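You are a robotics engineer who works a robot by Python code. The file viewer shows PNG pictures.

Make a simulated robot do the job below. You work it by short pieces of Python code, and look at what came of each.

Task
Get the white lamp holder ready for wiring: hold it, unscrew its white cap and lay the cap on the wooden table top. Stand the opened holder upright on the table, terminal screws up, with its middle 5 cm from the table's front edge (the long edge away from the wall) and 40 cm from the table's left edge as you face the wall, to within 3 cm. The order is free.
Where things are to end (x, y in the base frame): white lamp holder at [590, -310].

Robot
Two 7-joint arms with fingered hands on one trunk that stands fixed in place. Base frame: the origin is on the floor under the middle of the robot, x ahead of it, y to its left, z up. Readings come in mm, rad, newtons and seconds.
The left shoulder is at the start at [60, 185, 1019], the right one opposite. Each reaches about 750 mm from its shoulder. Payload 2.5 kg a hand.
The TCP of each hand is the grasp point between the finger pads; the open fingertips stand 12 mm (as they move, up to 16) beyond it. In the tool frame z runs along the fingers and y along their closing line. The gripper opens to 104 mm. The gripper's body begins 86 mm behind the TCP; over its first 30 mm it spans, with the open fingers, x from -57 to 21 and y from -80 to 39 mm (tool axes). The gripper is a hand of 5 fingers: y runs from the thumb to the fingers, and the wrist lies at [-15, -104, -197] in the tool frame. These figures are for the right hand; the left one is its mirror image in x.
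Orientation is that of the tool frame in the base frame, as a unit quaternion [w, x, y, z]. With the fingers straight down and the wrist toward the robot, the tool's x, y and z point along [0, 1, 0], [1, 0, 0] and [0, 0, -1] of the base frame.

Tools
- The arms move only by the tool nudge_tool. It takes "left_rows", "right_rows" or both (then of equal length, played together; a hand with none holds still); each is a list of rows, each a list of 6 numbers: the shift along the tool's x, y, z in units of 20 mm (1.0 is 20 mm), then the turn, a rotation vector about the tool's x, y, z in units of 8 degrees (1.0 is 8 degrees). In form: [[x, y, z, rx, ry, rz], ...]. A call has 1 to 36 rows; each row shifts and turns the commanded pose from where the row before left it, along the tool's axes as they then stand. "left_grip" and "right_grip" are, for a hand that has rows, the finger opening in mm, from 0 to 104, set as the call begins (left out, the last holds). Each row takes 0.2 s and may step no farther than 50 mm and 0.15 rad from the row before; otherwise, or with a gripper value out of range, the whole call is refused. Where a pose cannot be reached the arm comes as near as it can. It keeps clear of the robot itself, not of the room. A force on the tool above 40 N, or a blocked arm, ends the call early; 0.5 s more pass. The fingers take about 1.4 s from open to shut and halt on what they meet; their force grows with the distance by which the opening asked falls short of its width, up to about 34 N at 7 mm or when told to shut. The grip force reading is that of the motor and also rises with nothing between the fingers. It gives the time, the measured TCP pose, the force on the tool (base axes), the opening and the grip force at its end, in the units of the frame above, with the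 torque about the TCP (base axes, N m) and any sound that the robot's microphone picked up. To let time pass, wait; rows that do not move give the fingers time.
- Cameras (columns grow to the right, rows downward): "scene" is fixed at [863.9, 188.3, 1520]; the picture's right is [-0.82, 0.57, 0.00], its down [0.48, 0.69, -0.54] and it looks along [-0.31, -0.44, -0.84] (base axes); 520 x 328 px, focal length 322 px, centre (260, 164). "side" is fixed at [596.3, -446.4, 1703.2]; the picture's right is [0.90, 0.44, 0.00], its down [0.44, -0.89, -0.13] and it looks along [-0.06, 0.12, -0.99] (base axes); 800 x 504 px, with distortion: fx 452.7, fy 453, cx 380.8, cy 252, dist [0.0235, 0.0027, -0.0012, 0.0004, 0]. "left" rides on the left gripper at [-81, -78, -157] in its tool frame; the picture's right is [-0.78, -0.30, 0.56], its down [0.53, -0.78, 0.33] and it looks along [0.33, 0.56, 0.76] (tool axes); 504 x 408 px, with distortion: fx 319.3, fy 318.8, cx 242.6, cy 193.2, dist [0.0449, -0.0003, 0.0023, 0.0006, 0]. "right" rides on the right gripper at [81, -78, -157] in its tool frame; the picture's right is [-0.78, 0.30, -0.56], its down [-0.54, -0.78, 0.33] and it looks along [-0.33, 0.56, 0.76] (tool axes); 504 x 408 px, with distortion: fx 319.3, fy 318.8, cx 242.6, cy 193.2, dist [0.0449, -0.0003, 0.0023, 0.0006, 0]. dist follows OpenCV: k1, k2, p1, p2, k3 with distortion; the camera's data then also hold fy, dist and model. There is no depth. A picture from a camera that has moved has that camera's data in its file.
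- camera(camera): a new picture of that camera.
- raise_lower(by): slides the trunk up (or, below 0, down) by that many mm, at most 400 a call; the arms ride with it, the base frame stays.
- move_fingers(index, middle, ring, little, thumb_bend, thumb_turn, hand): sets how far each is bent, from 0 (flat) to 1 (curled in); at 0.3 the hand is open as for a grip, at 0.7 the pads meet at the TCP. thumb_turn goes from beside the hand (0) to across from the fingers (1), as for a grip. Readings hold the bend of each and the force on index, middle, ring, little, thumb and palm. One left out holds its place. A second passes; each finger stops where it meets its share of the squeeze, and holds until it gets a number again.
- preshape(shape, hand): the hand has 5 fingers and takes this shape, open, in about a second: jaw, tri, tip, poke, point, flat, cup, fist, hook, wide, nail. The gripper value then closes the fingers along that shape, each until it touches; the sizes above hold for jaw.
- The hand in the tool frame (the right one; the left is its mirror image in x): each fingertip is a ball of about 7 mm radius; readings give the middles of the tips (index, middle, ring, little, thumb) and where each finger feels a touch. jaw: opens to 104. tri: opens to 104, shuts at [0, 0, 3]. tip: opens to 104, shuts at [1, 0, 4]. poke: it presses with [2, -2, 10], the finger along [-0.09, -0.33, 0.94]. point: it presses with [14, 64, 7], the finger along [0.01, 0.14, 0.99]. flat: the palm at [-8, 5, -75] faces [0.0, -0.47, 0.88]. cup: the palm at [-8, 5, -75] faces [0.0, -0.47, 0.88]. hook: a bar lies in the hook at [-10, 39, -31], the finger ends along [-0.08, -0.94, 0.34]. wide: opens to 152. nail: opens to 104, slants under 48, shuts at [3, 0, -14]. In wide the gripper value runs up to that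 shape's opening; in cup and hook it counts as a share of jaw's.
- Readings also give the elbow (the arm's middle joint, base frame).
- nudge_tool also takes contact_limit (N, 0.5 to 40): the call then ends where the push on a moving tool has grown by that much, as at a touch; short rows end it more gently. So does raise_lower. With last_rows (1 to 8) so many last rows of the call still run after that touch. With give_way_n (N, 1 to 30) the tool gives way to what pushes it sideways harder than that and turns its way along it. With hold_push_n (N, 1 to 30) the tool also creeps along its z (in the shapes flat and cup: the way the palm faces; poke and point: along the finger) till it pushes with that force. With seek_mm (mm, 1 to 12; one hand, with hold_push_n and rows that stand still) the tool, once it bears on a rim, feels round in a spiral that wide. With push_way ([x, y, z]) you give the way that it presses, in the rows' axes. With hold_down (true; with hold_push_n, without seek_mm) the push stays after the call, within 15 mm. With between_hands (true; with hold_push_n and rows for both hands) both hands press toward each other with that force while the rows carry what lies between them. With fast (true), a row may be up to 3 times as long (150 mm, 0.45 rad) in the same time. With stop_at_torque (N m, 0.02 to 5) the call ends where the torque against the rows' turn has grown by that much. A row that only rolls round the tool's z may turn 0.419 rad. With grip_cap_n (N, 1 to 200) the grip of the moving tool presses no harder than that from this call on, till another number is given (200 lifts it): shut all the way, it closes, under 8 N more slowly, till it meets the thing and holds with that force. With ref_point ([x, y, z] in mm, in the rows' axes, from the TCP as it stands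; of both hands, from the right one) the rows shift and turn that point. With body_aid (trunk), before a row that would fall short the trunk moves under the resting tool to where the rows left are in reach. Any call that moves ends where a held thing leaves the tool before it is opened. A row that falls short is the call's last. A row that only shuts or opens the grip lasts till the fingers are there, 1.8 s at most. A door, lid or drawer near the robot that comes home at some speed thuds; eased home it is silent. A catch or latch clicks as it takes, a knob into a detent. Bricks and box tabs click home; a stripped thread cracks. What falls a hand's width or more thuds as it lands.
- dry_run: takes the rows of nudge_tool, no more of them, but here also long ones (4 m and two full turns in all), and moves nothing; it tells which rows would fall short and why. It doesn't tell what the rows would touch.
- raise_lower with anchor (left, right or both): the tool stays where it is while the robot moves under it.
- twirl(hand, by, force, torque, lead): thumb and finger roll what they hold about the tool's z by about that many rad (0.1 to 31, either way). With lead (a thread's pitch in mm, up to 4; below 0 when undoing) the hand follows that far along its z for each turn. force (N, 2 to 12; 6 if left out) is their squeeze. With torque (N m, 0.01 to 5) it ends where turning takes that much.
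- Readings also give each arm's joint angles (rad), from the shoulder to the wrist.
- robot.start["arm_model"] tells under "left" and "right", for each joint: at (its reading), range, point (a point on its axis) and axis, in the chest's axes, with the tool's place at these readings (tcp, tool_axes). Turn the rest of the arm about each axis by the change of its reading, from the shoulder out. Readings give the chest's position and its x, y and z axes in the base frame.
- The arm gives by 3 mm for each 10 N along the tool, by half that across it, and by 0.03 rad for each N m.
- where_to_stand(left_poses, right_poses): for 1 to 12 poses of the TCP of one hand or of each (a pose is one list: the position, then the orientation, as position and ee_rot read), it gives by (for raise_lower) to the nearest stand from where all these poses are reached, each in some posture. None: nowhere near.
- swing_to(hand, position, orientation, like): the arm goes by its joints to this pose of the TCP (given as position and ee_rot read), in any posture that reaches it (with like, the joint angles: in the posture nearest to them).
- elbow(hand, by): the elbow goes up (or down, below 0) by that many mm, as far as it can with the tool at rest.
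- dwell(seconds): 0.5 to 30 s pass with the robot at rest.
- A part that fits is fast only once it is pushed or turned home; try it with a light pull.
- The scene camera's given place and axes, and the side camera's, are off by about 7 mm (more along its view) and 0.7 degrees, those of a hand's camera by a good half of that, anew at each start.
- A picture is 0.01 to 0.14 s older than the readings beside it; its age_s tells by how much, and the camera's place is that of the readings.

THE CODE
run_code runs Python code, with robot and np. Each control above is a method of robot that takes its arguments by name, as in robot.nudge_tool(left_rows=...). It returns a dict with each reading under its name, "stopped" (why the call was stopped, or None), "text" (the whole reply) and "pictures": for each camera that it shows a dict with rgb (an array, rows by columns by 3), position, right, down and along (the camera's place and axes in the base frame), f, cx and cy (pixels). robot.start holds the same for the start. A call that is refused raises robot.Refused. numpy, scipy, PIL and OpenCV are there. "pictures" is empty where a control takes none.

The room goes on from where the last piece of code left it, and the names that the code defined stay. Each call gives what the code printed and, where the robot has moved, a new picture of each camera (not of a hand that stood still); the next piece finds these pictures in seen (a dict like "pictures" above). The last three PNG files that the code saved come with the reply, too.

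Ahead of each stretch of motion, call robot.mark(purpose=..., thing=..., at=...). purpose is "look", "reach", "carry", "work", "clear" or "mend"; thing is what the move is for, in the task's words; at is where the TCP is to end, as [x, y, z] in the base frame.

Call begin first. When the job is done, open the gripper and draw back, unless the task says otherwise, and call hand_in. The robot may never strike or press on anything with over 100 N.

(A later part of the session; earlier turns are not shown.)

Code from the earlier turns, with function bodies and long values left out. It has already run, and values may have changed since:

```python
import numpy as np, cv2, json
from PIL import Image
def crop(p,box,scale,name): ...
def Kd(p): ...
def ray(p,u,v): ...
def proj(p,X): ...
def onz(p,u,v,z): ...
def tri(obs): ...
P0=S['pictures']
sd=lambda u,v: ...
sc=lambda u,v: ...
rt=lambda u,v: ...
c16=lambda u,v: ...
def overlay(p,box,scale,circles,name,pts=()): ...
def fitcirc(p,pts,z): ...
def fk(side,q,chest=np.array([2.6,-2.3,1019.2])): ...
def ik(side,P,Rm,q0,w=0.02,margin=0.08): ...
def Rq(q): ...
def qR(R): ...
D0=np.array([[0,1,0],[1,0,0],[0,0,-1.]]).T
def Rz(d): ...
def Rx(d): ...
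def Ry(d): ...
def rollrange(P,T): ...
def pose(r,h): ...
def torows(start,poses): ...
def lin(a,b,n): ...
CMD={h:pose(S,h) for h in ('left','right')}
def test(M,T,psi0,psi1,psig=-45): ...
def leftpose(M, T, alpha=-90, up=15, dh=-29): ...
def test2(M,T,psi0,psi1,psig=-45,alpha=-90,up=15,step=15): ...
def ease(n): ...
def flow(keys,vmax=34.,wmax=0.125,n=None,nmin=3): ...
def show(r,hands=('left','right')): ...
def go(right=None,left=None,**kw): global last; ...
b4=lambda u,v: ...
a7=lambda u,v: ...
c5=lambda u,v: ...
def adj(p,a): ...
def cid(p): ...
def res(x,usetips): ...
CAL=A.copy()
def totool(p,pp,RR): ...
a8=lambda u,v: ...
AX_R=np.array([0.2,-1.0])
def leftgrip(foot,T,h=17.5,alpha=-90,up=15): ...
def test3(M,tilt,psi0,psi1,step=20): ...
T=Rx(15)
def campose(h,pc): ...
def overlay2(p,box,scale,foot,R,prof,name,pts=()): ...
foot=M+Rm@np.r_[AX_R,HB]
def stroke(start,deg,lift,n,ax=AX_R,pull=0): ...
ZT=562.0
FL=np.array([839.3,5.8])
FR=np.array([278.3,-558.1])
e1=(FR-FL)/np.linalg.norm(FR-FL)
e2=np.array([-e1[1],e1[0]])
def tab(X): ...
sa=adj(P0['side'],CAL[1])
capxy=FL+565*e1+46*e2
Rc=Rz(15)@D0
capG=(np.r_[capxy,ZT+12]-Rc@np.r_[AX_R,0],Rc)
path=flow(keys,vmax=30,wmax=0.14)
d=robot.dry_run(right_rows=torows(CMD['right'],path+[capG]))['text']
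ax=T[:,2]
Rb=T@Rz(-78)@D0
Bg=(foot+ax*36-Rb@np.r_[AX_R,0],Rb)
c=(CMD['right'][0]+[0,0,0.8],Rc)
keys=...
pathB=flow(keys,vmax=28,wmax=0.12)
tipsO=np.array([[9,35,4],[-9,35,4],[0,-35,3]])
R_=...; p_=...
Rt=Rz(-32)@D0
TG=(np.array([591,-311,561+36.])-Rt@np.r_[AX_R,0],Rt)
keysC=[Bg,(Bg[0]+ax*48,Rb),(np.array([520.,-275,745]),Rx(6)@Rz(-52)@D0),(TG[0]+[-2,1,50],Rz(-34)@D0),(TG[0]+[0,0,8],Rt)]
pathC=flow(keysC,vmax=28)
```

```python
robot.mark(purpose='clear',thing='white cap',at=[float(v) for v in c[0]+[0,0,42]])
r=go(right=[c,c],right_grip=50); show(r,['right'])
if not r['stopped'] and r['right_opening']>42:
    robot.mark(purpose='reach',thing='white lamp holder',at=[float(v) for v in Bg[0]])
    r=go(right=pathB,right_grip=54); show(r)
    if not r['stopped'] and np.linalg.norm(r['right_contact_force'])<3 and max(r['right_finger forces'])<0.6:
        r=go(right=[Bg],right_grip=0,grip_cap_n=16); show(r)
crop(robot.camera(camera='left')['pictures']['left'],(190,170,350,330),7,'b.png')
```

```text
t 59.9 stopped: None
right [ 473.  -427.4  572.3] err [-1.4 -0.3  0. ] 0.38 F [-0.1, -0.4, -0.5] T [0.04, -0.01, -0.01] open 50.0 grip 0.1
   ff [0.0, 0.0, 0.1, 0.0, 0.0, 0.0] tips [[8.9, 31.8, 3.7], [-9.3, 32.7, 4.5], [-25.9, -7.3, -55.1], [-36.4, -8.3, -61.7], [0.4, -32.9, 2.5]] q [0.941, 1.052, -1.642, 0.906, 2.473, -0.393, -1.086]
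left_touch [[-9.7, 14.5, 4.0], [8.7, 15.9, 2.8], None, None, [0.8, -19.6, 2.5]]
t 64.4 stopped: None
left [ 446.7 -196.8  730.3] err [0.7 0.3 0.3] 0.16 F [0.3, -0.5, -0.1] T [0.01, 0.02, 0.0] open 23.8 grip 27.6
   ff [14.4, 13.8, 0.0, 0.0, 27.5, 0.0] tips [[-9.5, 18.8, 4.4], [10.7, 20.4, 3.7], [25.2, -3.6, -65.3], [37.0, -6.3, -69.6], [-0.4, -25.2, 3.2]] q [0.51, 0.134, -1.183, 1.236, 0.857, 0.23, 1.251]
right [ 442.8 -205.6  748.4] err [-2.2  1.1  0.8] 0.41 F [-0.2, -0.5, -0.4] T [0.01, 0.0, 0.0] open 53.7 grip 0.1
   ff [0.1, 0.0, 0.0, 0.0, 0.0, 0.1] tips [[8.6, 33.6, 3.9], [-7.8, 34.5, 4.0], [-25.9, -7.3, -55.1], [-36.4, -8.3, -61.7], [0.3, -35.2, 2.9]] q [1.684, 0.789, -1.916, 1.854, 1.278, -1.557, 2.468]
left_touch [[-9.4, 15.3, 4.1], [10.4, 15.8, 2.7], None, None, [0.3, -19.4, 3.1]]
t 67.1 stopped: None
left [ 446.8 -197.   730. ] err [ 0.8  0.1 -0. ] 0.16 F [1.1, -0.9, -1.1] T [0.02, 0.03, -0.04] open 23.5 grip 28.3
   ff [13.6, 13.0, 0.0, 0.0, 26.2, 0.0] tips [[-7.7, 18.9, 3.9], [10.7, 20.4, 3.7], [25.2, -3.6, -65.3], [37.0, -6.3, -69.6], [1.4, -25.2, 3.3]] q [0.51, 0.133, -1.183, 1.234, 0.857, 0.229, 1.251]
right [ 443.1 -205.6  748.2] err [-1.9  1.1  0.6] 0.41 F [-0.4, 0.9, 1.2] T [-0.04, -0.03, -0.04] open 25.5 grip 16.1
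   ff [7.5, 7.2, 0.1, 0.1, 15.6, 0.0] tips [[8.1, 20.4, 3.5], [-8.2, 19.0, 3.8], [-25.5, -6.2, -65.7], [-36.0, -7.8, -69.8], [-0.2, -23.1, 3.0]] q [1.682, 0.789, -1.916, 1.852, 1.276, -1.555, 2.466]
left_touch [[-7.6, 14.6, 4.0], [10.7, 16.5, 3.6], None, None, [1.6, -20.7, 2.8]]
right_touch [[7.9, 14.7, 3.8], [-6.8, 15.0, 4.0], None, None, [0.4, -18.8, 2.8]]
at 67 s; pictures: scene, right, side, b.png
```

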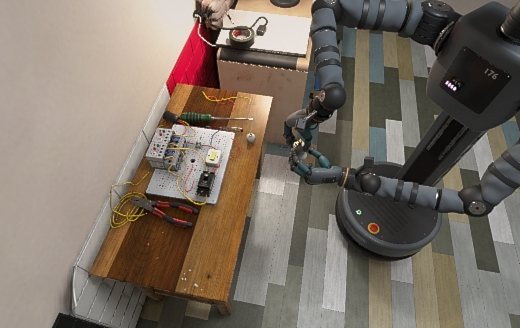

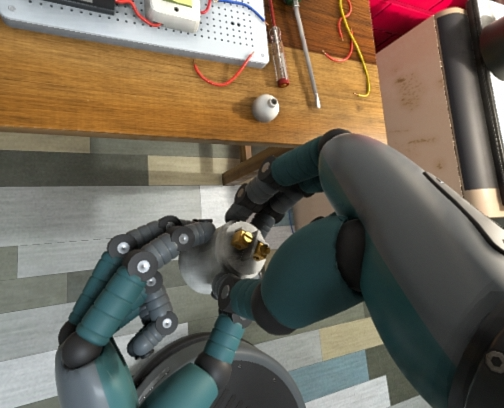

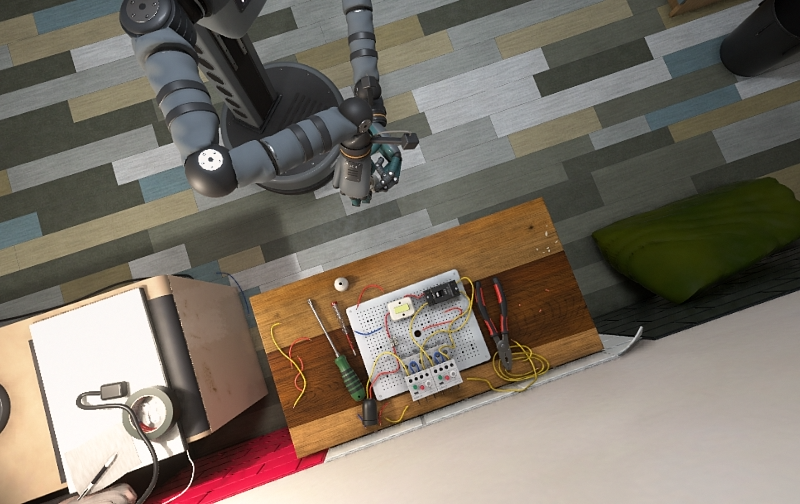

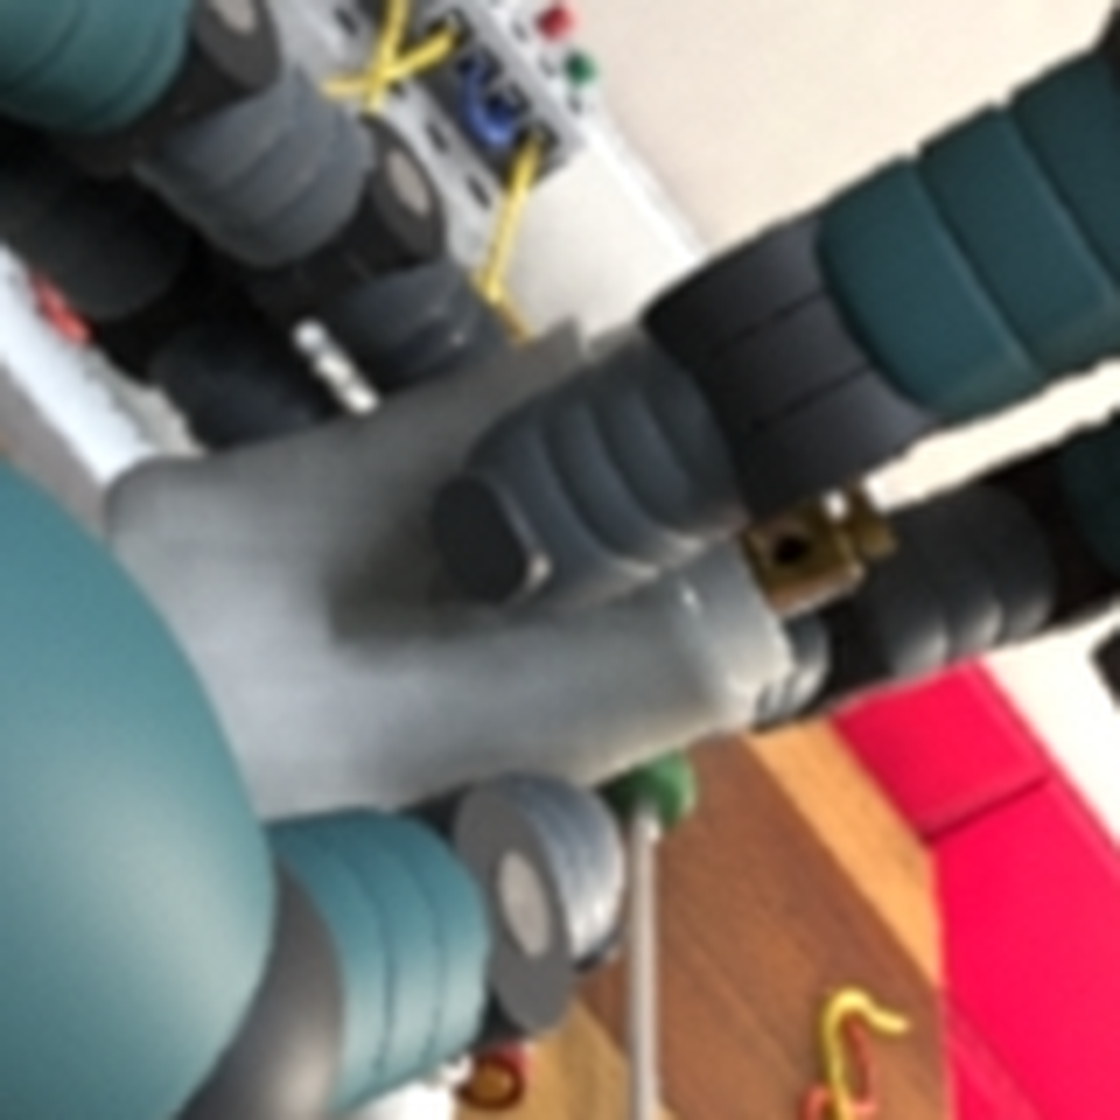

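```python
Lc=CMD['left']; Lout=(Lc[0]-Lc[1][:,2]*110+np.array([-25.,0,15]),Lc[1])
keysC=[Bg,(Bg[0]+np.array([6.,-24,2]),Rx(13)@Rz(-73)@D0),(np.array([525.,-282,712]),Rx(5)@Rz(-48)@D0),(TG[0]+[-3,1,45],Rz(-33)@D0),(TG[0]+[0,0,7],Rt)]
pathC=[Bg]+flow(keysC,vmax=21,wmax=0.1); n=len(pathC)
lp=flow([Lc,(Lc[0]-Lc[1][:,2]*45,Lc[1]),Lout],n=8); lp+=[lp[-1]]*(n-8)
d=robot.dry_run(right_rows=torows(CMD['right'],pathC+[TG]),left_rows=torows(Lc,lp+[lp[-1]]))['text']; print(n,d)
if d.startswith('every'):
    robot.mark(purpose='clear',thing='white lamp holder',at=[float(v) for v in Lout[0]])
    r=go(left=[Lc],left_grip=72); show(r)
    if not r['stopped'] and r['left_opening']>55 and r['right_finger forces'][4]>8:
        robot.mark(purpose='carry',thing='white lamp holder',at=[float(v) for v in TG[0]])
        r=go(right=pathC,left=lp); show(r)
```

```text
16 every row is in reach
left fingertips at the last pose, as now bent (base frame): [[440.0, -91.0, 754.0], [441.0, -91.0, 736.0], [417.0, -21.0, 720.0], [415.0, -17.0, 708.0], [396.0, -90.0, 744.0]]
right fingertips at the last pose, as now bent (base frame): [[612.0, -315.0, 593.0], [602.0, -328.0, 593.0], [572.0, -329.0, 662.0], [565.0, -337.0, 667.0], [571.0, -299.0, 594.0]]
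t 68.8 stopped: None
left [ 446.8 -196.8  730.4] err [0.8 0.3 0.4] 0.16 F [1.2, -0.2, -0.9] T [0.02, 0.01, 0.02] open 72.5 grip 0.1
   ff [0.0, 0.0, 0.0, 0.1, 0.1, 0.0] tips [[-8.9, 43.4, 4.4], [9.9, 43.1, 4.2], [25.3, -6.1, -55.9], [37.0, -7.8, -62.9], [-0.4, -44.9, 3.4]] q [0.51, 0.134, -1.183, 1.236, 0.857, 0.23, 1.251]
right [ 443.3 -206.1  748.5] err [-1.7  0.6  0.9] 0.41 F [1.5, 0.1, 1.0] T [0.02, -0.04, 0.02] open 25.3 grip 16.0
   ff [7.8, 7.7, 0.1, 0.0, 15.0, 0.1] tips [[8.1, 20.4, 3.5], [-8.2, 19.0, 3.8], [-24.9, -5.1, -64.9], [-37.0, -6.5, -70.8], [-0.2, -23.1, 3.0]] q [1.682, 0.787, -1.916, 1.85, 1.276, -1.553, 2.466]
right_touch [[6.9, 15.0, 3.9], [-6.6, 15.7, 3.9], None, None, [0.0, -17.6, 3.1]]
t 72.6 stopped: None
left [421.1 -88.3 745.5] err [ 0.1 -1.2  0.5] 0.16 F [0.1, -0.5, 0.5] T [0.02, -0.02, -0.01] open 72.5 grip 0.2
   ff [0.1, 0.0, 0.0, 0.1, 0.1, 0.1] tips [[-8.9, 43.4, 4.4], [9.9, 43.1, 4.2], [24.2, -7.7, -54.9], [35.7, -10.0, -61.8], [-0.4, -44.9, 3.4]] q [0.445, 0.543, -1.18, 1.616, 0.894, 0.246, 1.312]
right [ 590.6 -310.7  602.8] err [-1.1  1.  -1.2] 0.26 F [-0.2, 0.9, 0.1] T [-0.02, -0.02, 0.01] open 25.2 grip 16.4
   ff [8.1, 6.6, 0.0, 0.0, 15.3, 0.1] tips [[10.3, 18.9, 3.9], [-8.2, 19.0, 3.8], [-24.8, -3.5, -64.6], [-37.0, -6.5, -70.8], [-0.2, -23.1, 3.0]] q [1.3, 0.562, -2.046, 0.901, 0.951, -0.682, 1.48]
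right_touch [[7.5, 15.2, 4.0], [-6.8, 15.0, 3.9], None, None, [0.2, -17.9, 3.0]]
at 73 s; pictures: scene, right, left, side
```

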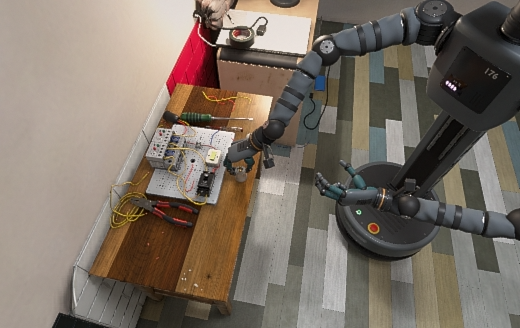

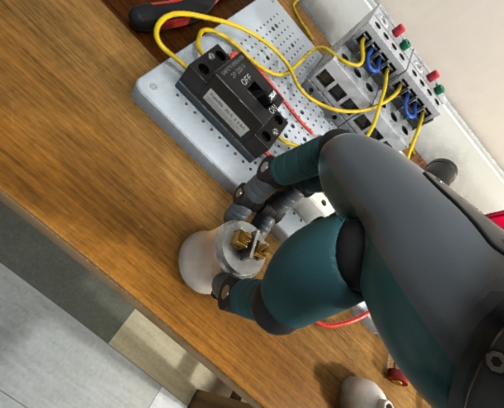

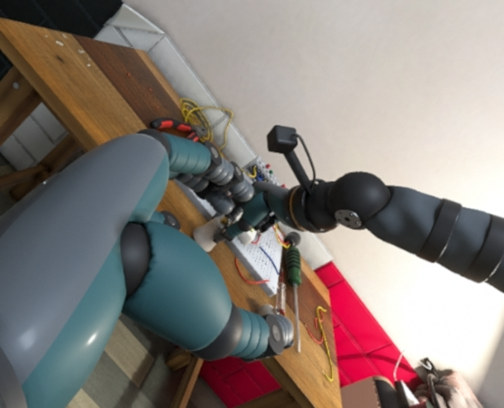

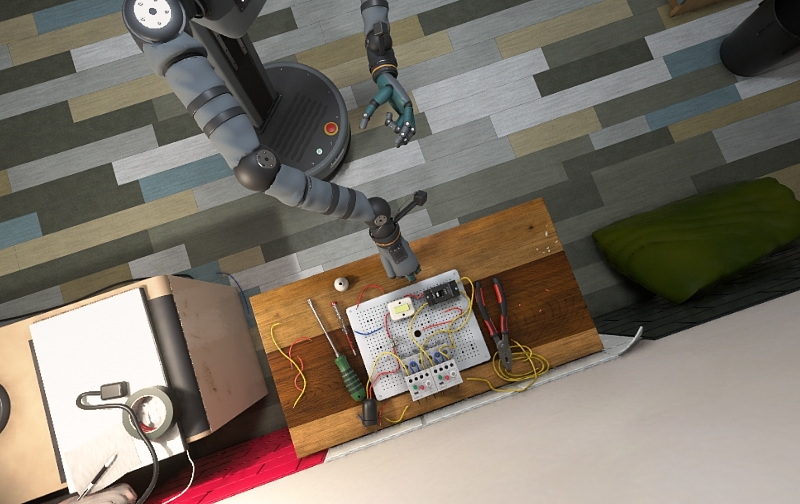

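```python
P6=dict(seen); pa=adj(P6['right'],CAL[0]); pp,RR=pose(last,'right')
ft=pp+RR@np.r_[AX_R,36]
overlay2(pa,(160,195,290,320),8,ft,RR@np.diag([1,-1,-1.]),[(0,21.4,'red'),(40,18,'blue'),(45,15.3,'green')],'a.png')
E=np.array([onz(pa,u,v,561) for u,v in [(0,193),(125,301),(250,407)]])
print(ft,[tab(x) for x in E],tab(ft))
```

```text
[ 589.767 -310.133  566.8  ] [array([284.,  -1.]), array([371.,  -4.]), array([477.,  -5.])] [400.  46.]
at 73 s; pictures: a.png
```

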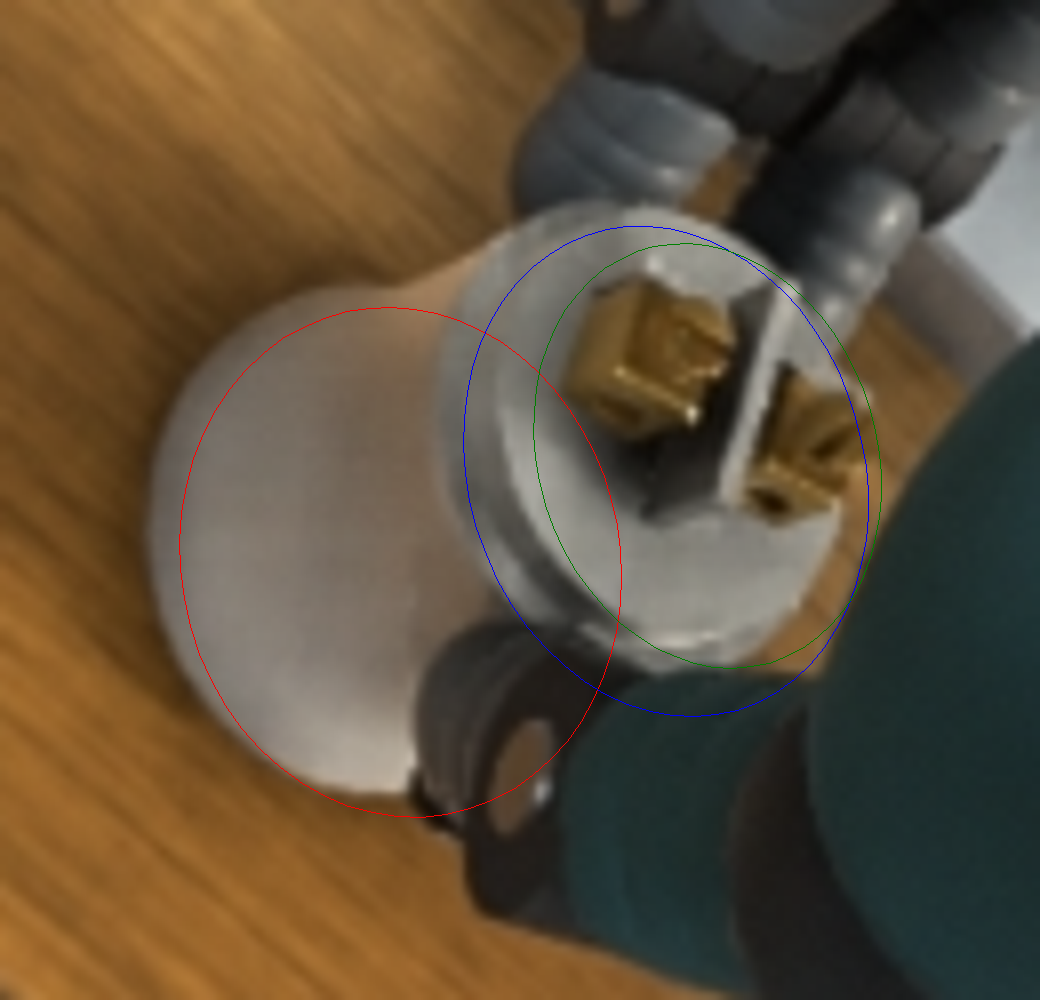

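```python
p_=CMD['right'][0].copy()
r=go(right=[(p_-[0,0,z],Rt) for z in (2.5,4.5,6,7.5,9,10.5,12,13.5)],contact_limit=2.0); show(r,['right'])
if r['stopped'] and 'force' in r['stopped']:
    CMD['right']=(np.array([p_[0],p_[1],r['right_position'][2]]),Rt); c=CMD['right']
    out=(np.array([500.,-300,735]),Rt)
    robot.mark(purpose='clear',thing='white lamp holder',at=[float(v) for v in out[0]])
    r=go(right=[c],right_grip=56); show(r,['right'])
    if r['right_opening']>48:
        pth=flow([c,(c[0]+[0,0,50],Rt),(c[0]+[-25,3,98],Rt),out],vmax=24)
        r=go(right=pth,right_grip=70); show(r)
```

```text
t 73.8 stopped: stopped in row 3 (right hand): the force on the tool changed by as much as was asked; the commanded pose now lies on the row's line, as far along as the tool got
right [ 591.9 -309.2  599.2] err [0. 0. 0.] 0.0 F [-0.2, -1.1, 0.5] T [0.03, 0.0, 0.02] open 25.6 grip 16.1
   ff [8.2, 7.0, 0.0, 0.0, 16.0, 0.0] tips [[9.5, 19.7, 3.9], [-8.2, 19.0, 3.8], [-24.8, -3.5, -64.6], [-37.0, -6.5, -70.8], [-0.2, -23.1, 3.0]] q [1.29, 0.555, -2.042, 0.883, 0.951, -0.675, 1.477]
right_touch [[8.0, 14.8, 3.8], [-7.0, 13.9, 4.9], None, None, [0.1, -18.2, 2.8]]
t 75.5 stopped: None
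right [ 591.8 -309.2  598.9] err [ 0.1  2.5 -0.3] 0.41 F [0.6, -0.1, -0.6] T [-0.02, 0.0, 0.03] open 56.1 grip 0.1
   ff [0.1, 0.0, 0.1, 0.1, 0.1, 0.1] tips [[8.3, 35.1, 4.3], [-9.2, 34.6, 3.8], [-25.5, -7.2, -56.2], [-35.3, -8.4, -62.1], [0.0, -36.3, 2.7]] q [1.29, 0.555, -2.042, 0.883, 0.951, -0.675, 1.477]
t 77.9 stopped: None
left [421.1 -88.4 745.7] err [ 0.1 -1.3  0.7] 0.16 F [-0.6, -0.6, 0.2] T [-0.03, -0.01, -0.02] open 72.5 grip 0.1
   ff [0.0, 0.0, 0.0, 0.0, 0.0, 0.0] tips [[-8.9, 43.4, 4.4], [9.9, 43.1, 4.2], [24.2, -7.7, -54.9], [35.7, -10.0, -61.8], [-0.4, -44.9, 3.4]] q [0.45, 0.543, -1.187, 1.613, 0.904, 0.25, 1.307]
right [ 497.  -298.5  737.2] err [-3.   1.5  2.2] 0.26 F [-0.7, 0.3, 0.2] T [0.01, -0.02, 0.0] open 70.4 grip 0.2
   ff [0.0, 0.0, 0.0, 0.1, 0.0, 0.0] tips [[7.4, 41.2, 3.3], [-9.0, 42.3, 4.0], [-24.6, -7.2, -55.6], [-35.3, -8.4, -62.1], [0.0, -43.2, 2.7]] q [1.686, 1.025, -2.04, 1.813, 0.831, -1.14, 1.627]
at 78 s; pictures: scene, right, side
```

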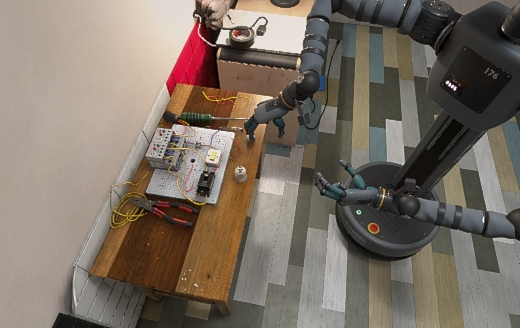

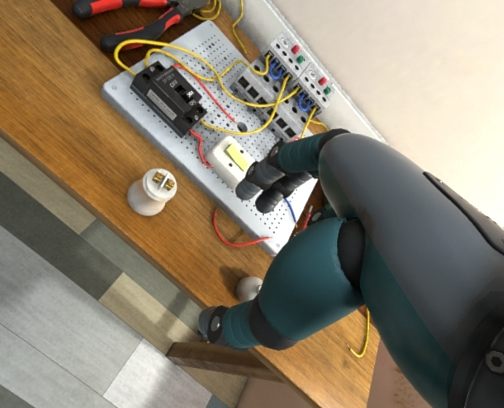

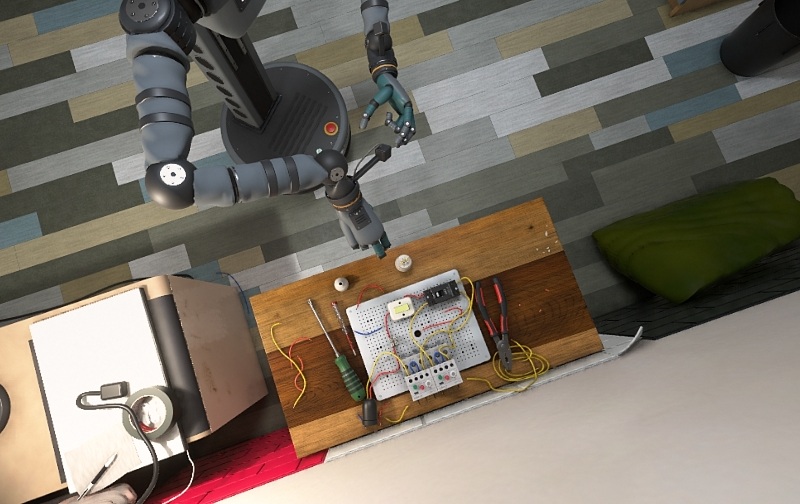

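```python
P7=dict(seen)
pa=adj(P7['right'],CAL[0]); sa=adj(P7['side'],CAL[1])
X,e=tri([(pa,160.5,182.5),(sa,403.3,262.8)]); print('neck top',X,e,tab(X))
print('cap',tab(onz(sa,340.3,284.5,580)))
crop(P7['side'],(230,180,630,470),3,'a.png')
dd=np.abs(P7['side']['rgb'].astype(int)-P0['side']['rgb'].astype(int)).max(2)
Image.fromarray(np.clip(dd*3,0,255).astype(np.uint8)).crop((230,180,630,470)).resize((1200,870)).save('b.png')
overlay(pa,(100,140,210,240),8,[([590,-310,561],21.4,'lime')],'c.png')
```

```text
neck top [ 593.029 -311.018  599.215] [np.float64(1.9), np.float64(1.9)] [398.  49.]
cap [566.  47.]
at 78 s; pictures: a.png, b.png, c.png
```

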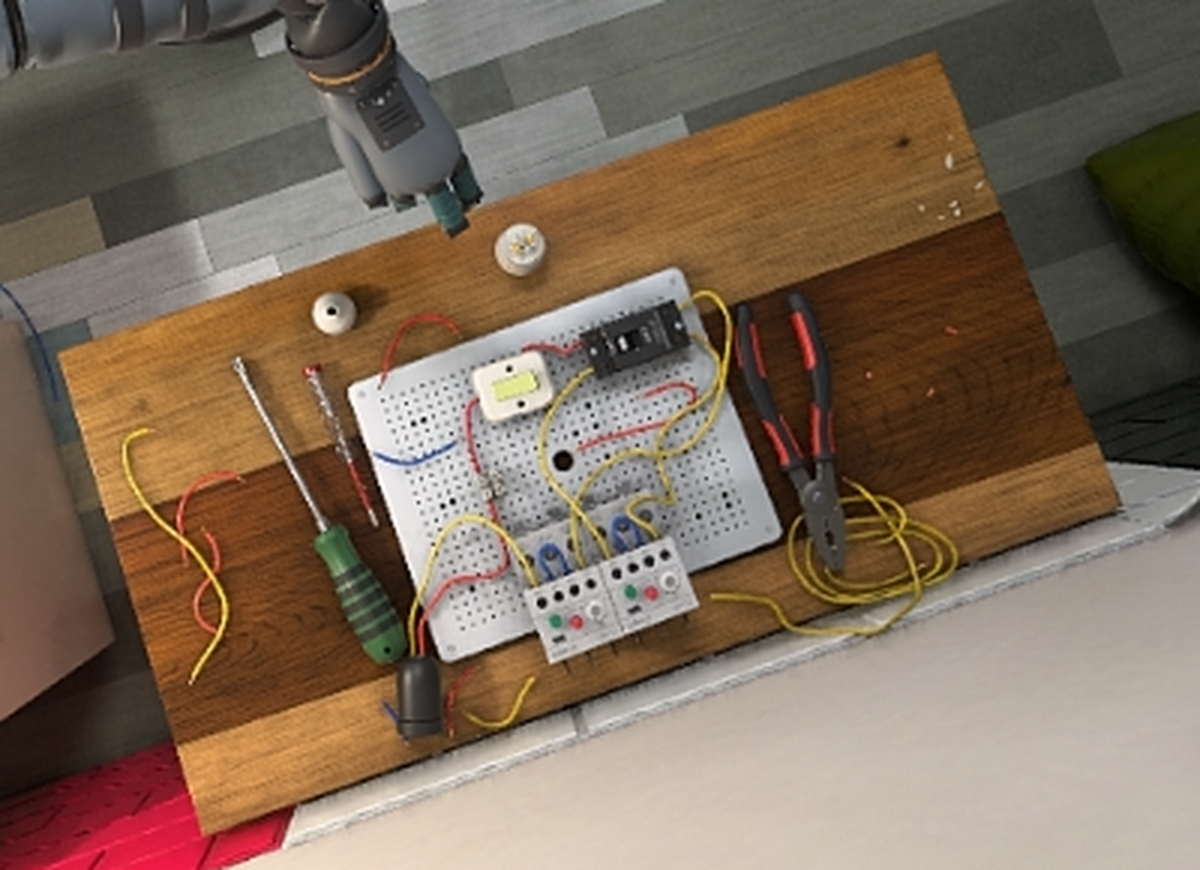

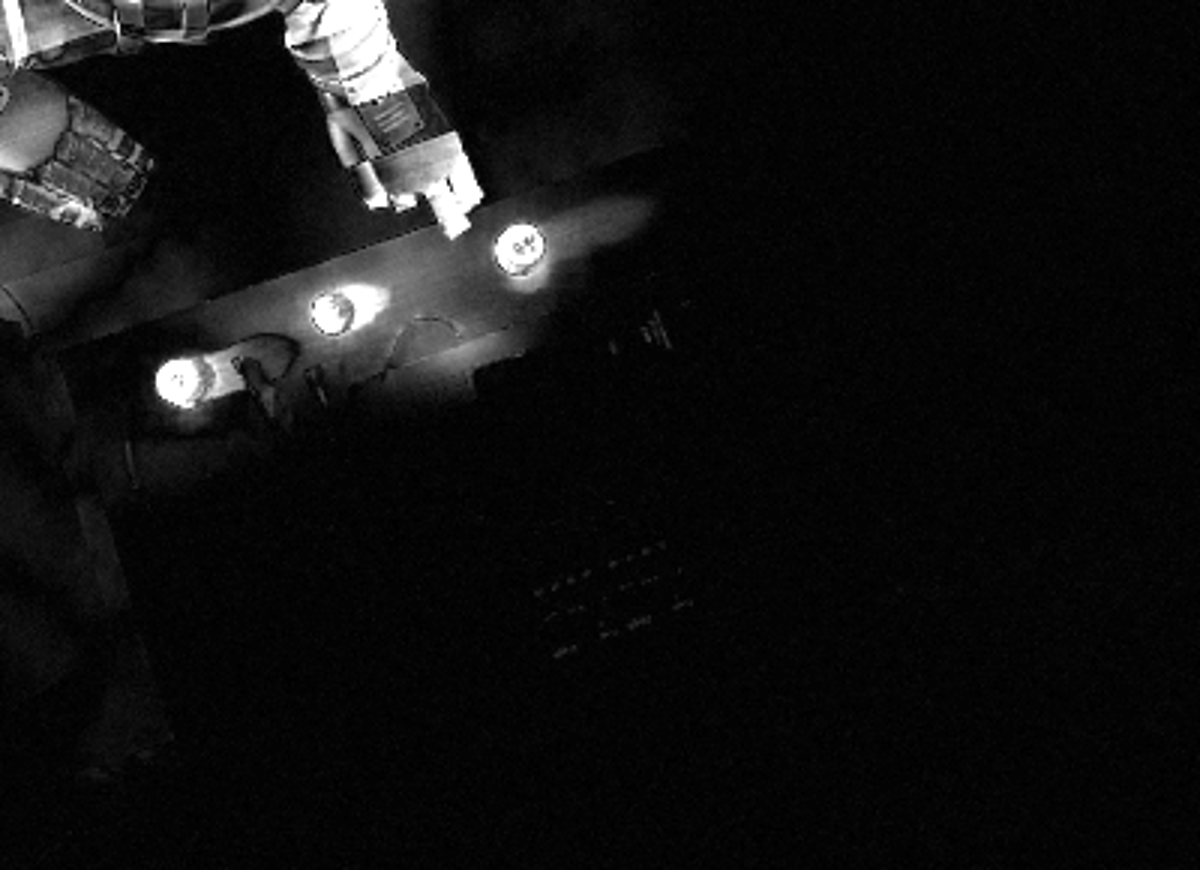

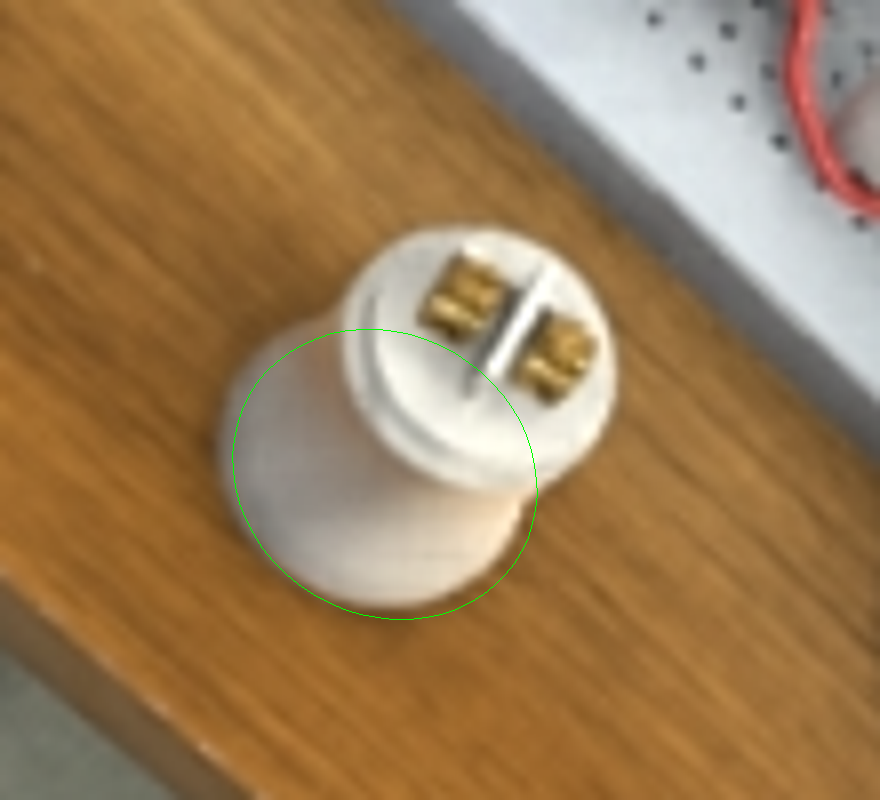

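Request:
hand_in()

```text
Handed in.
```

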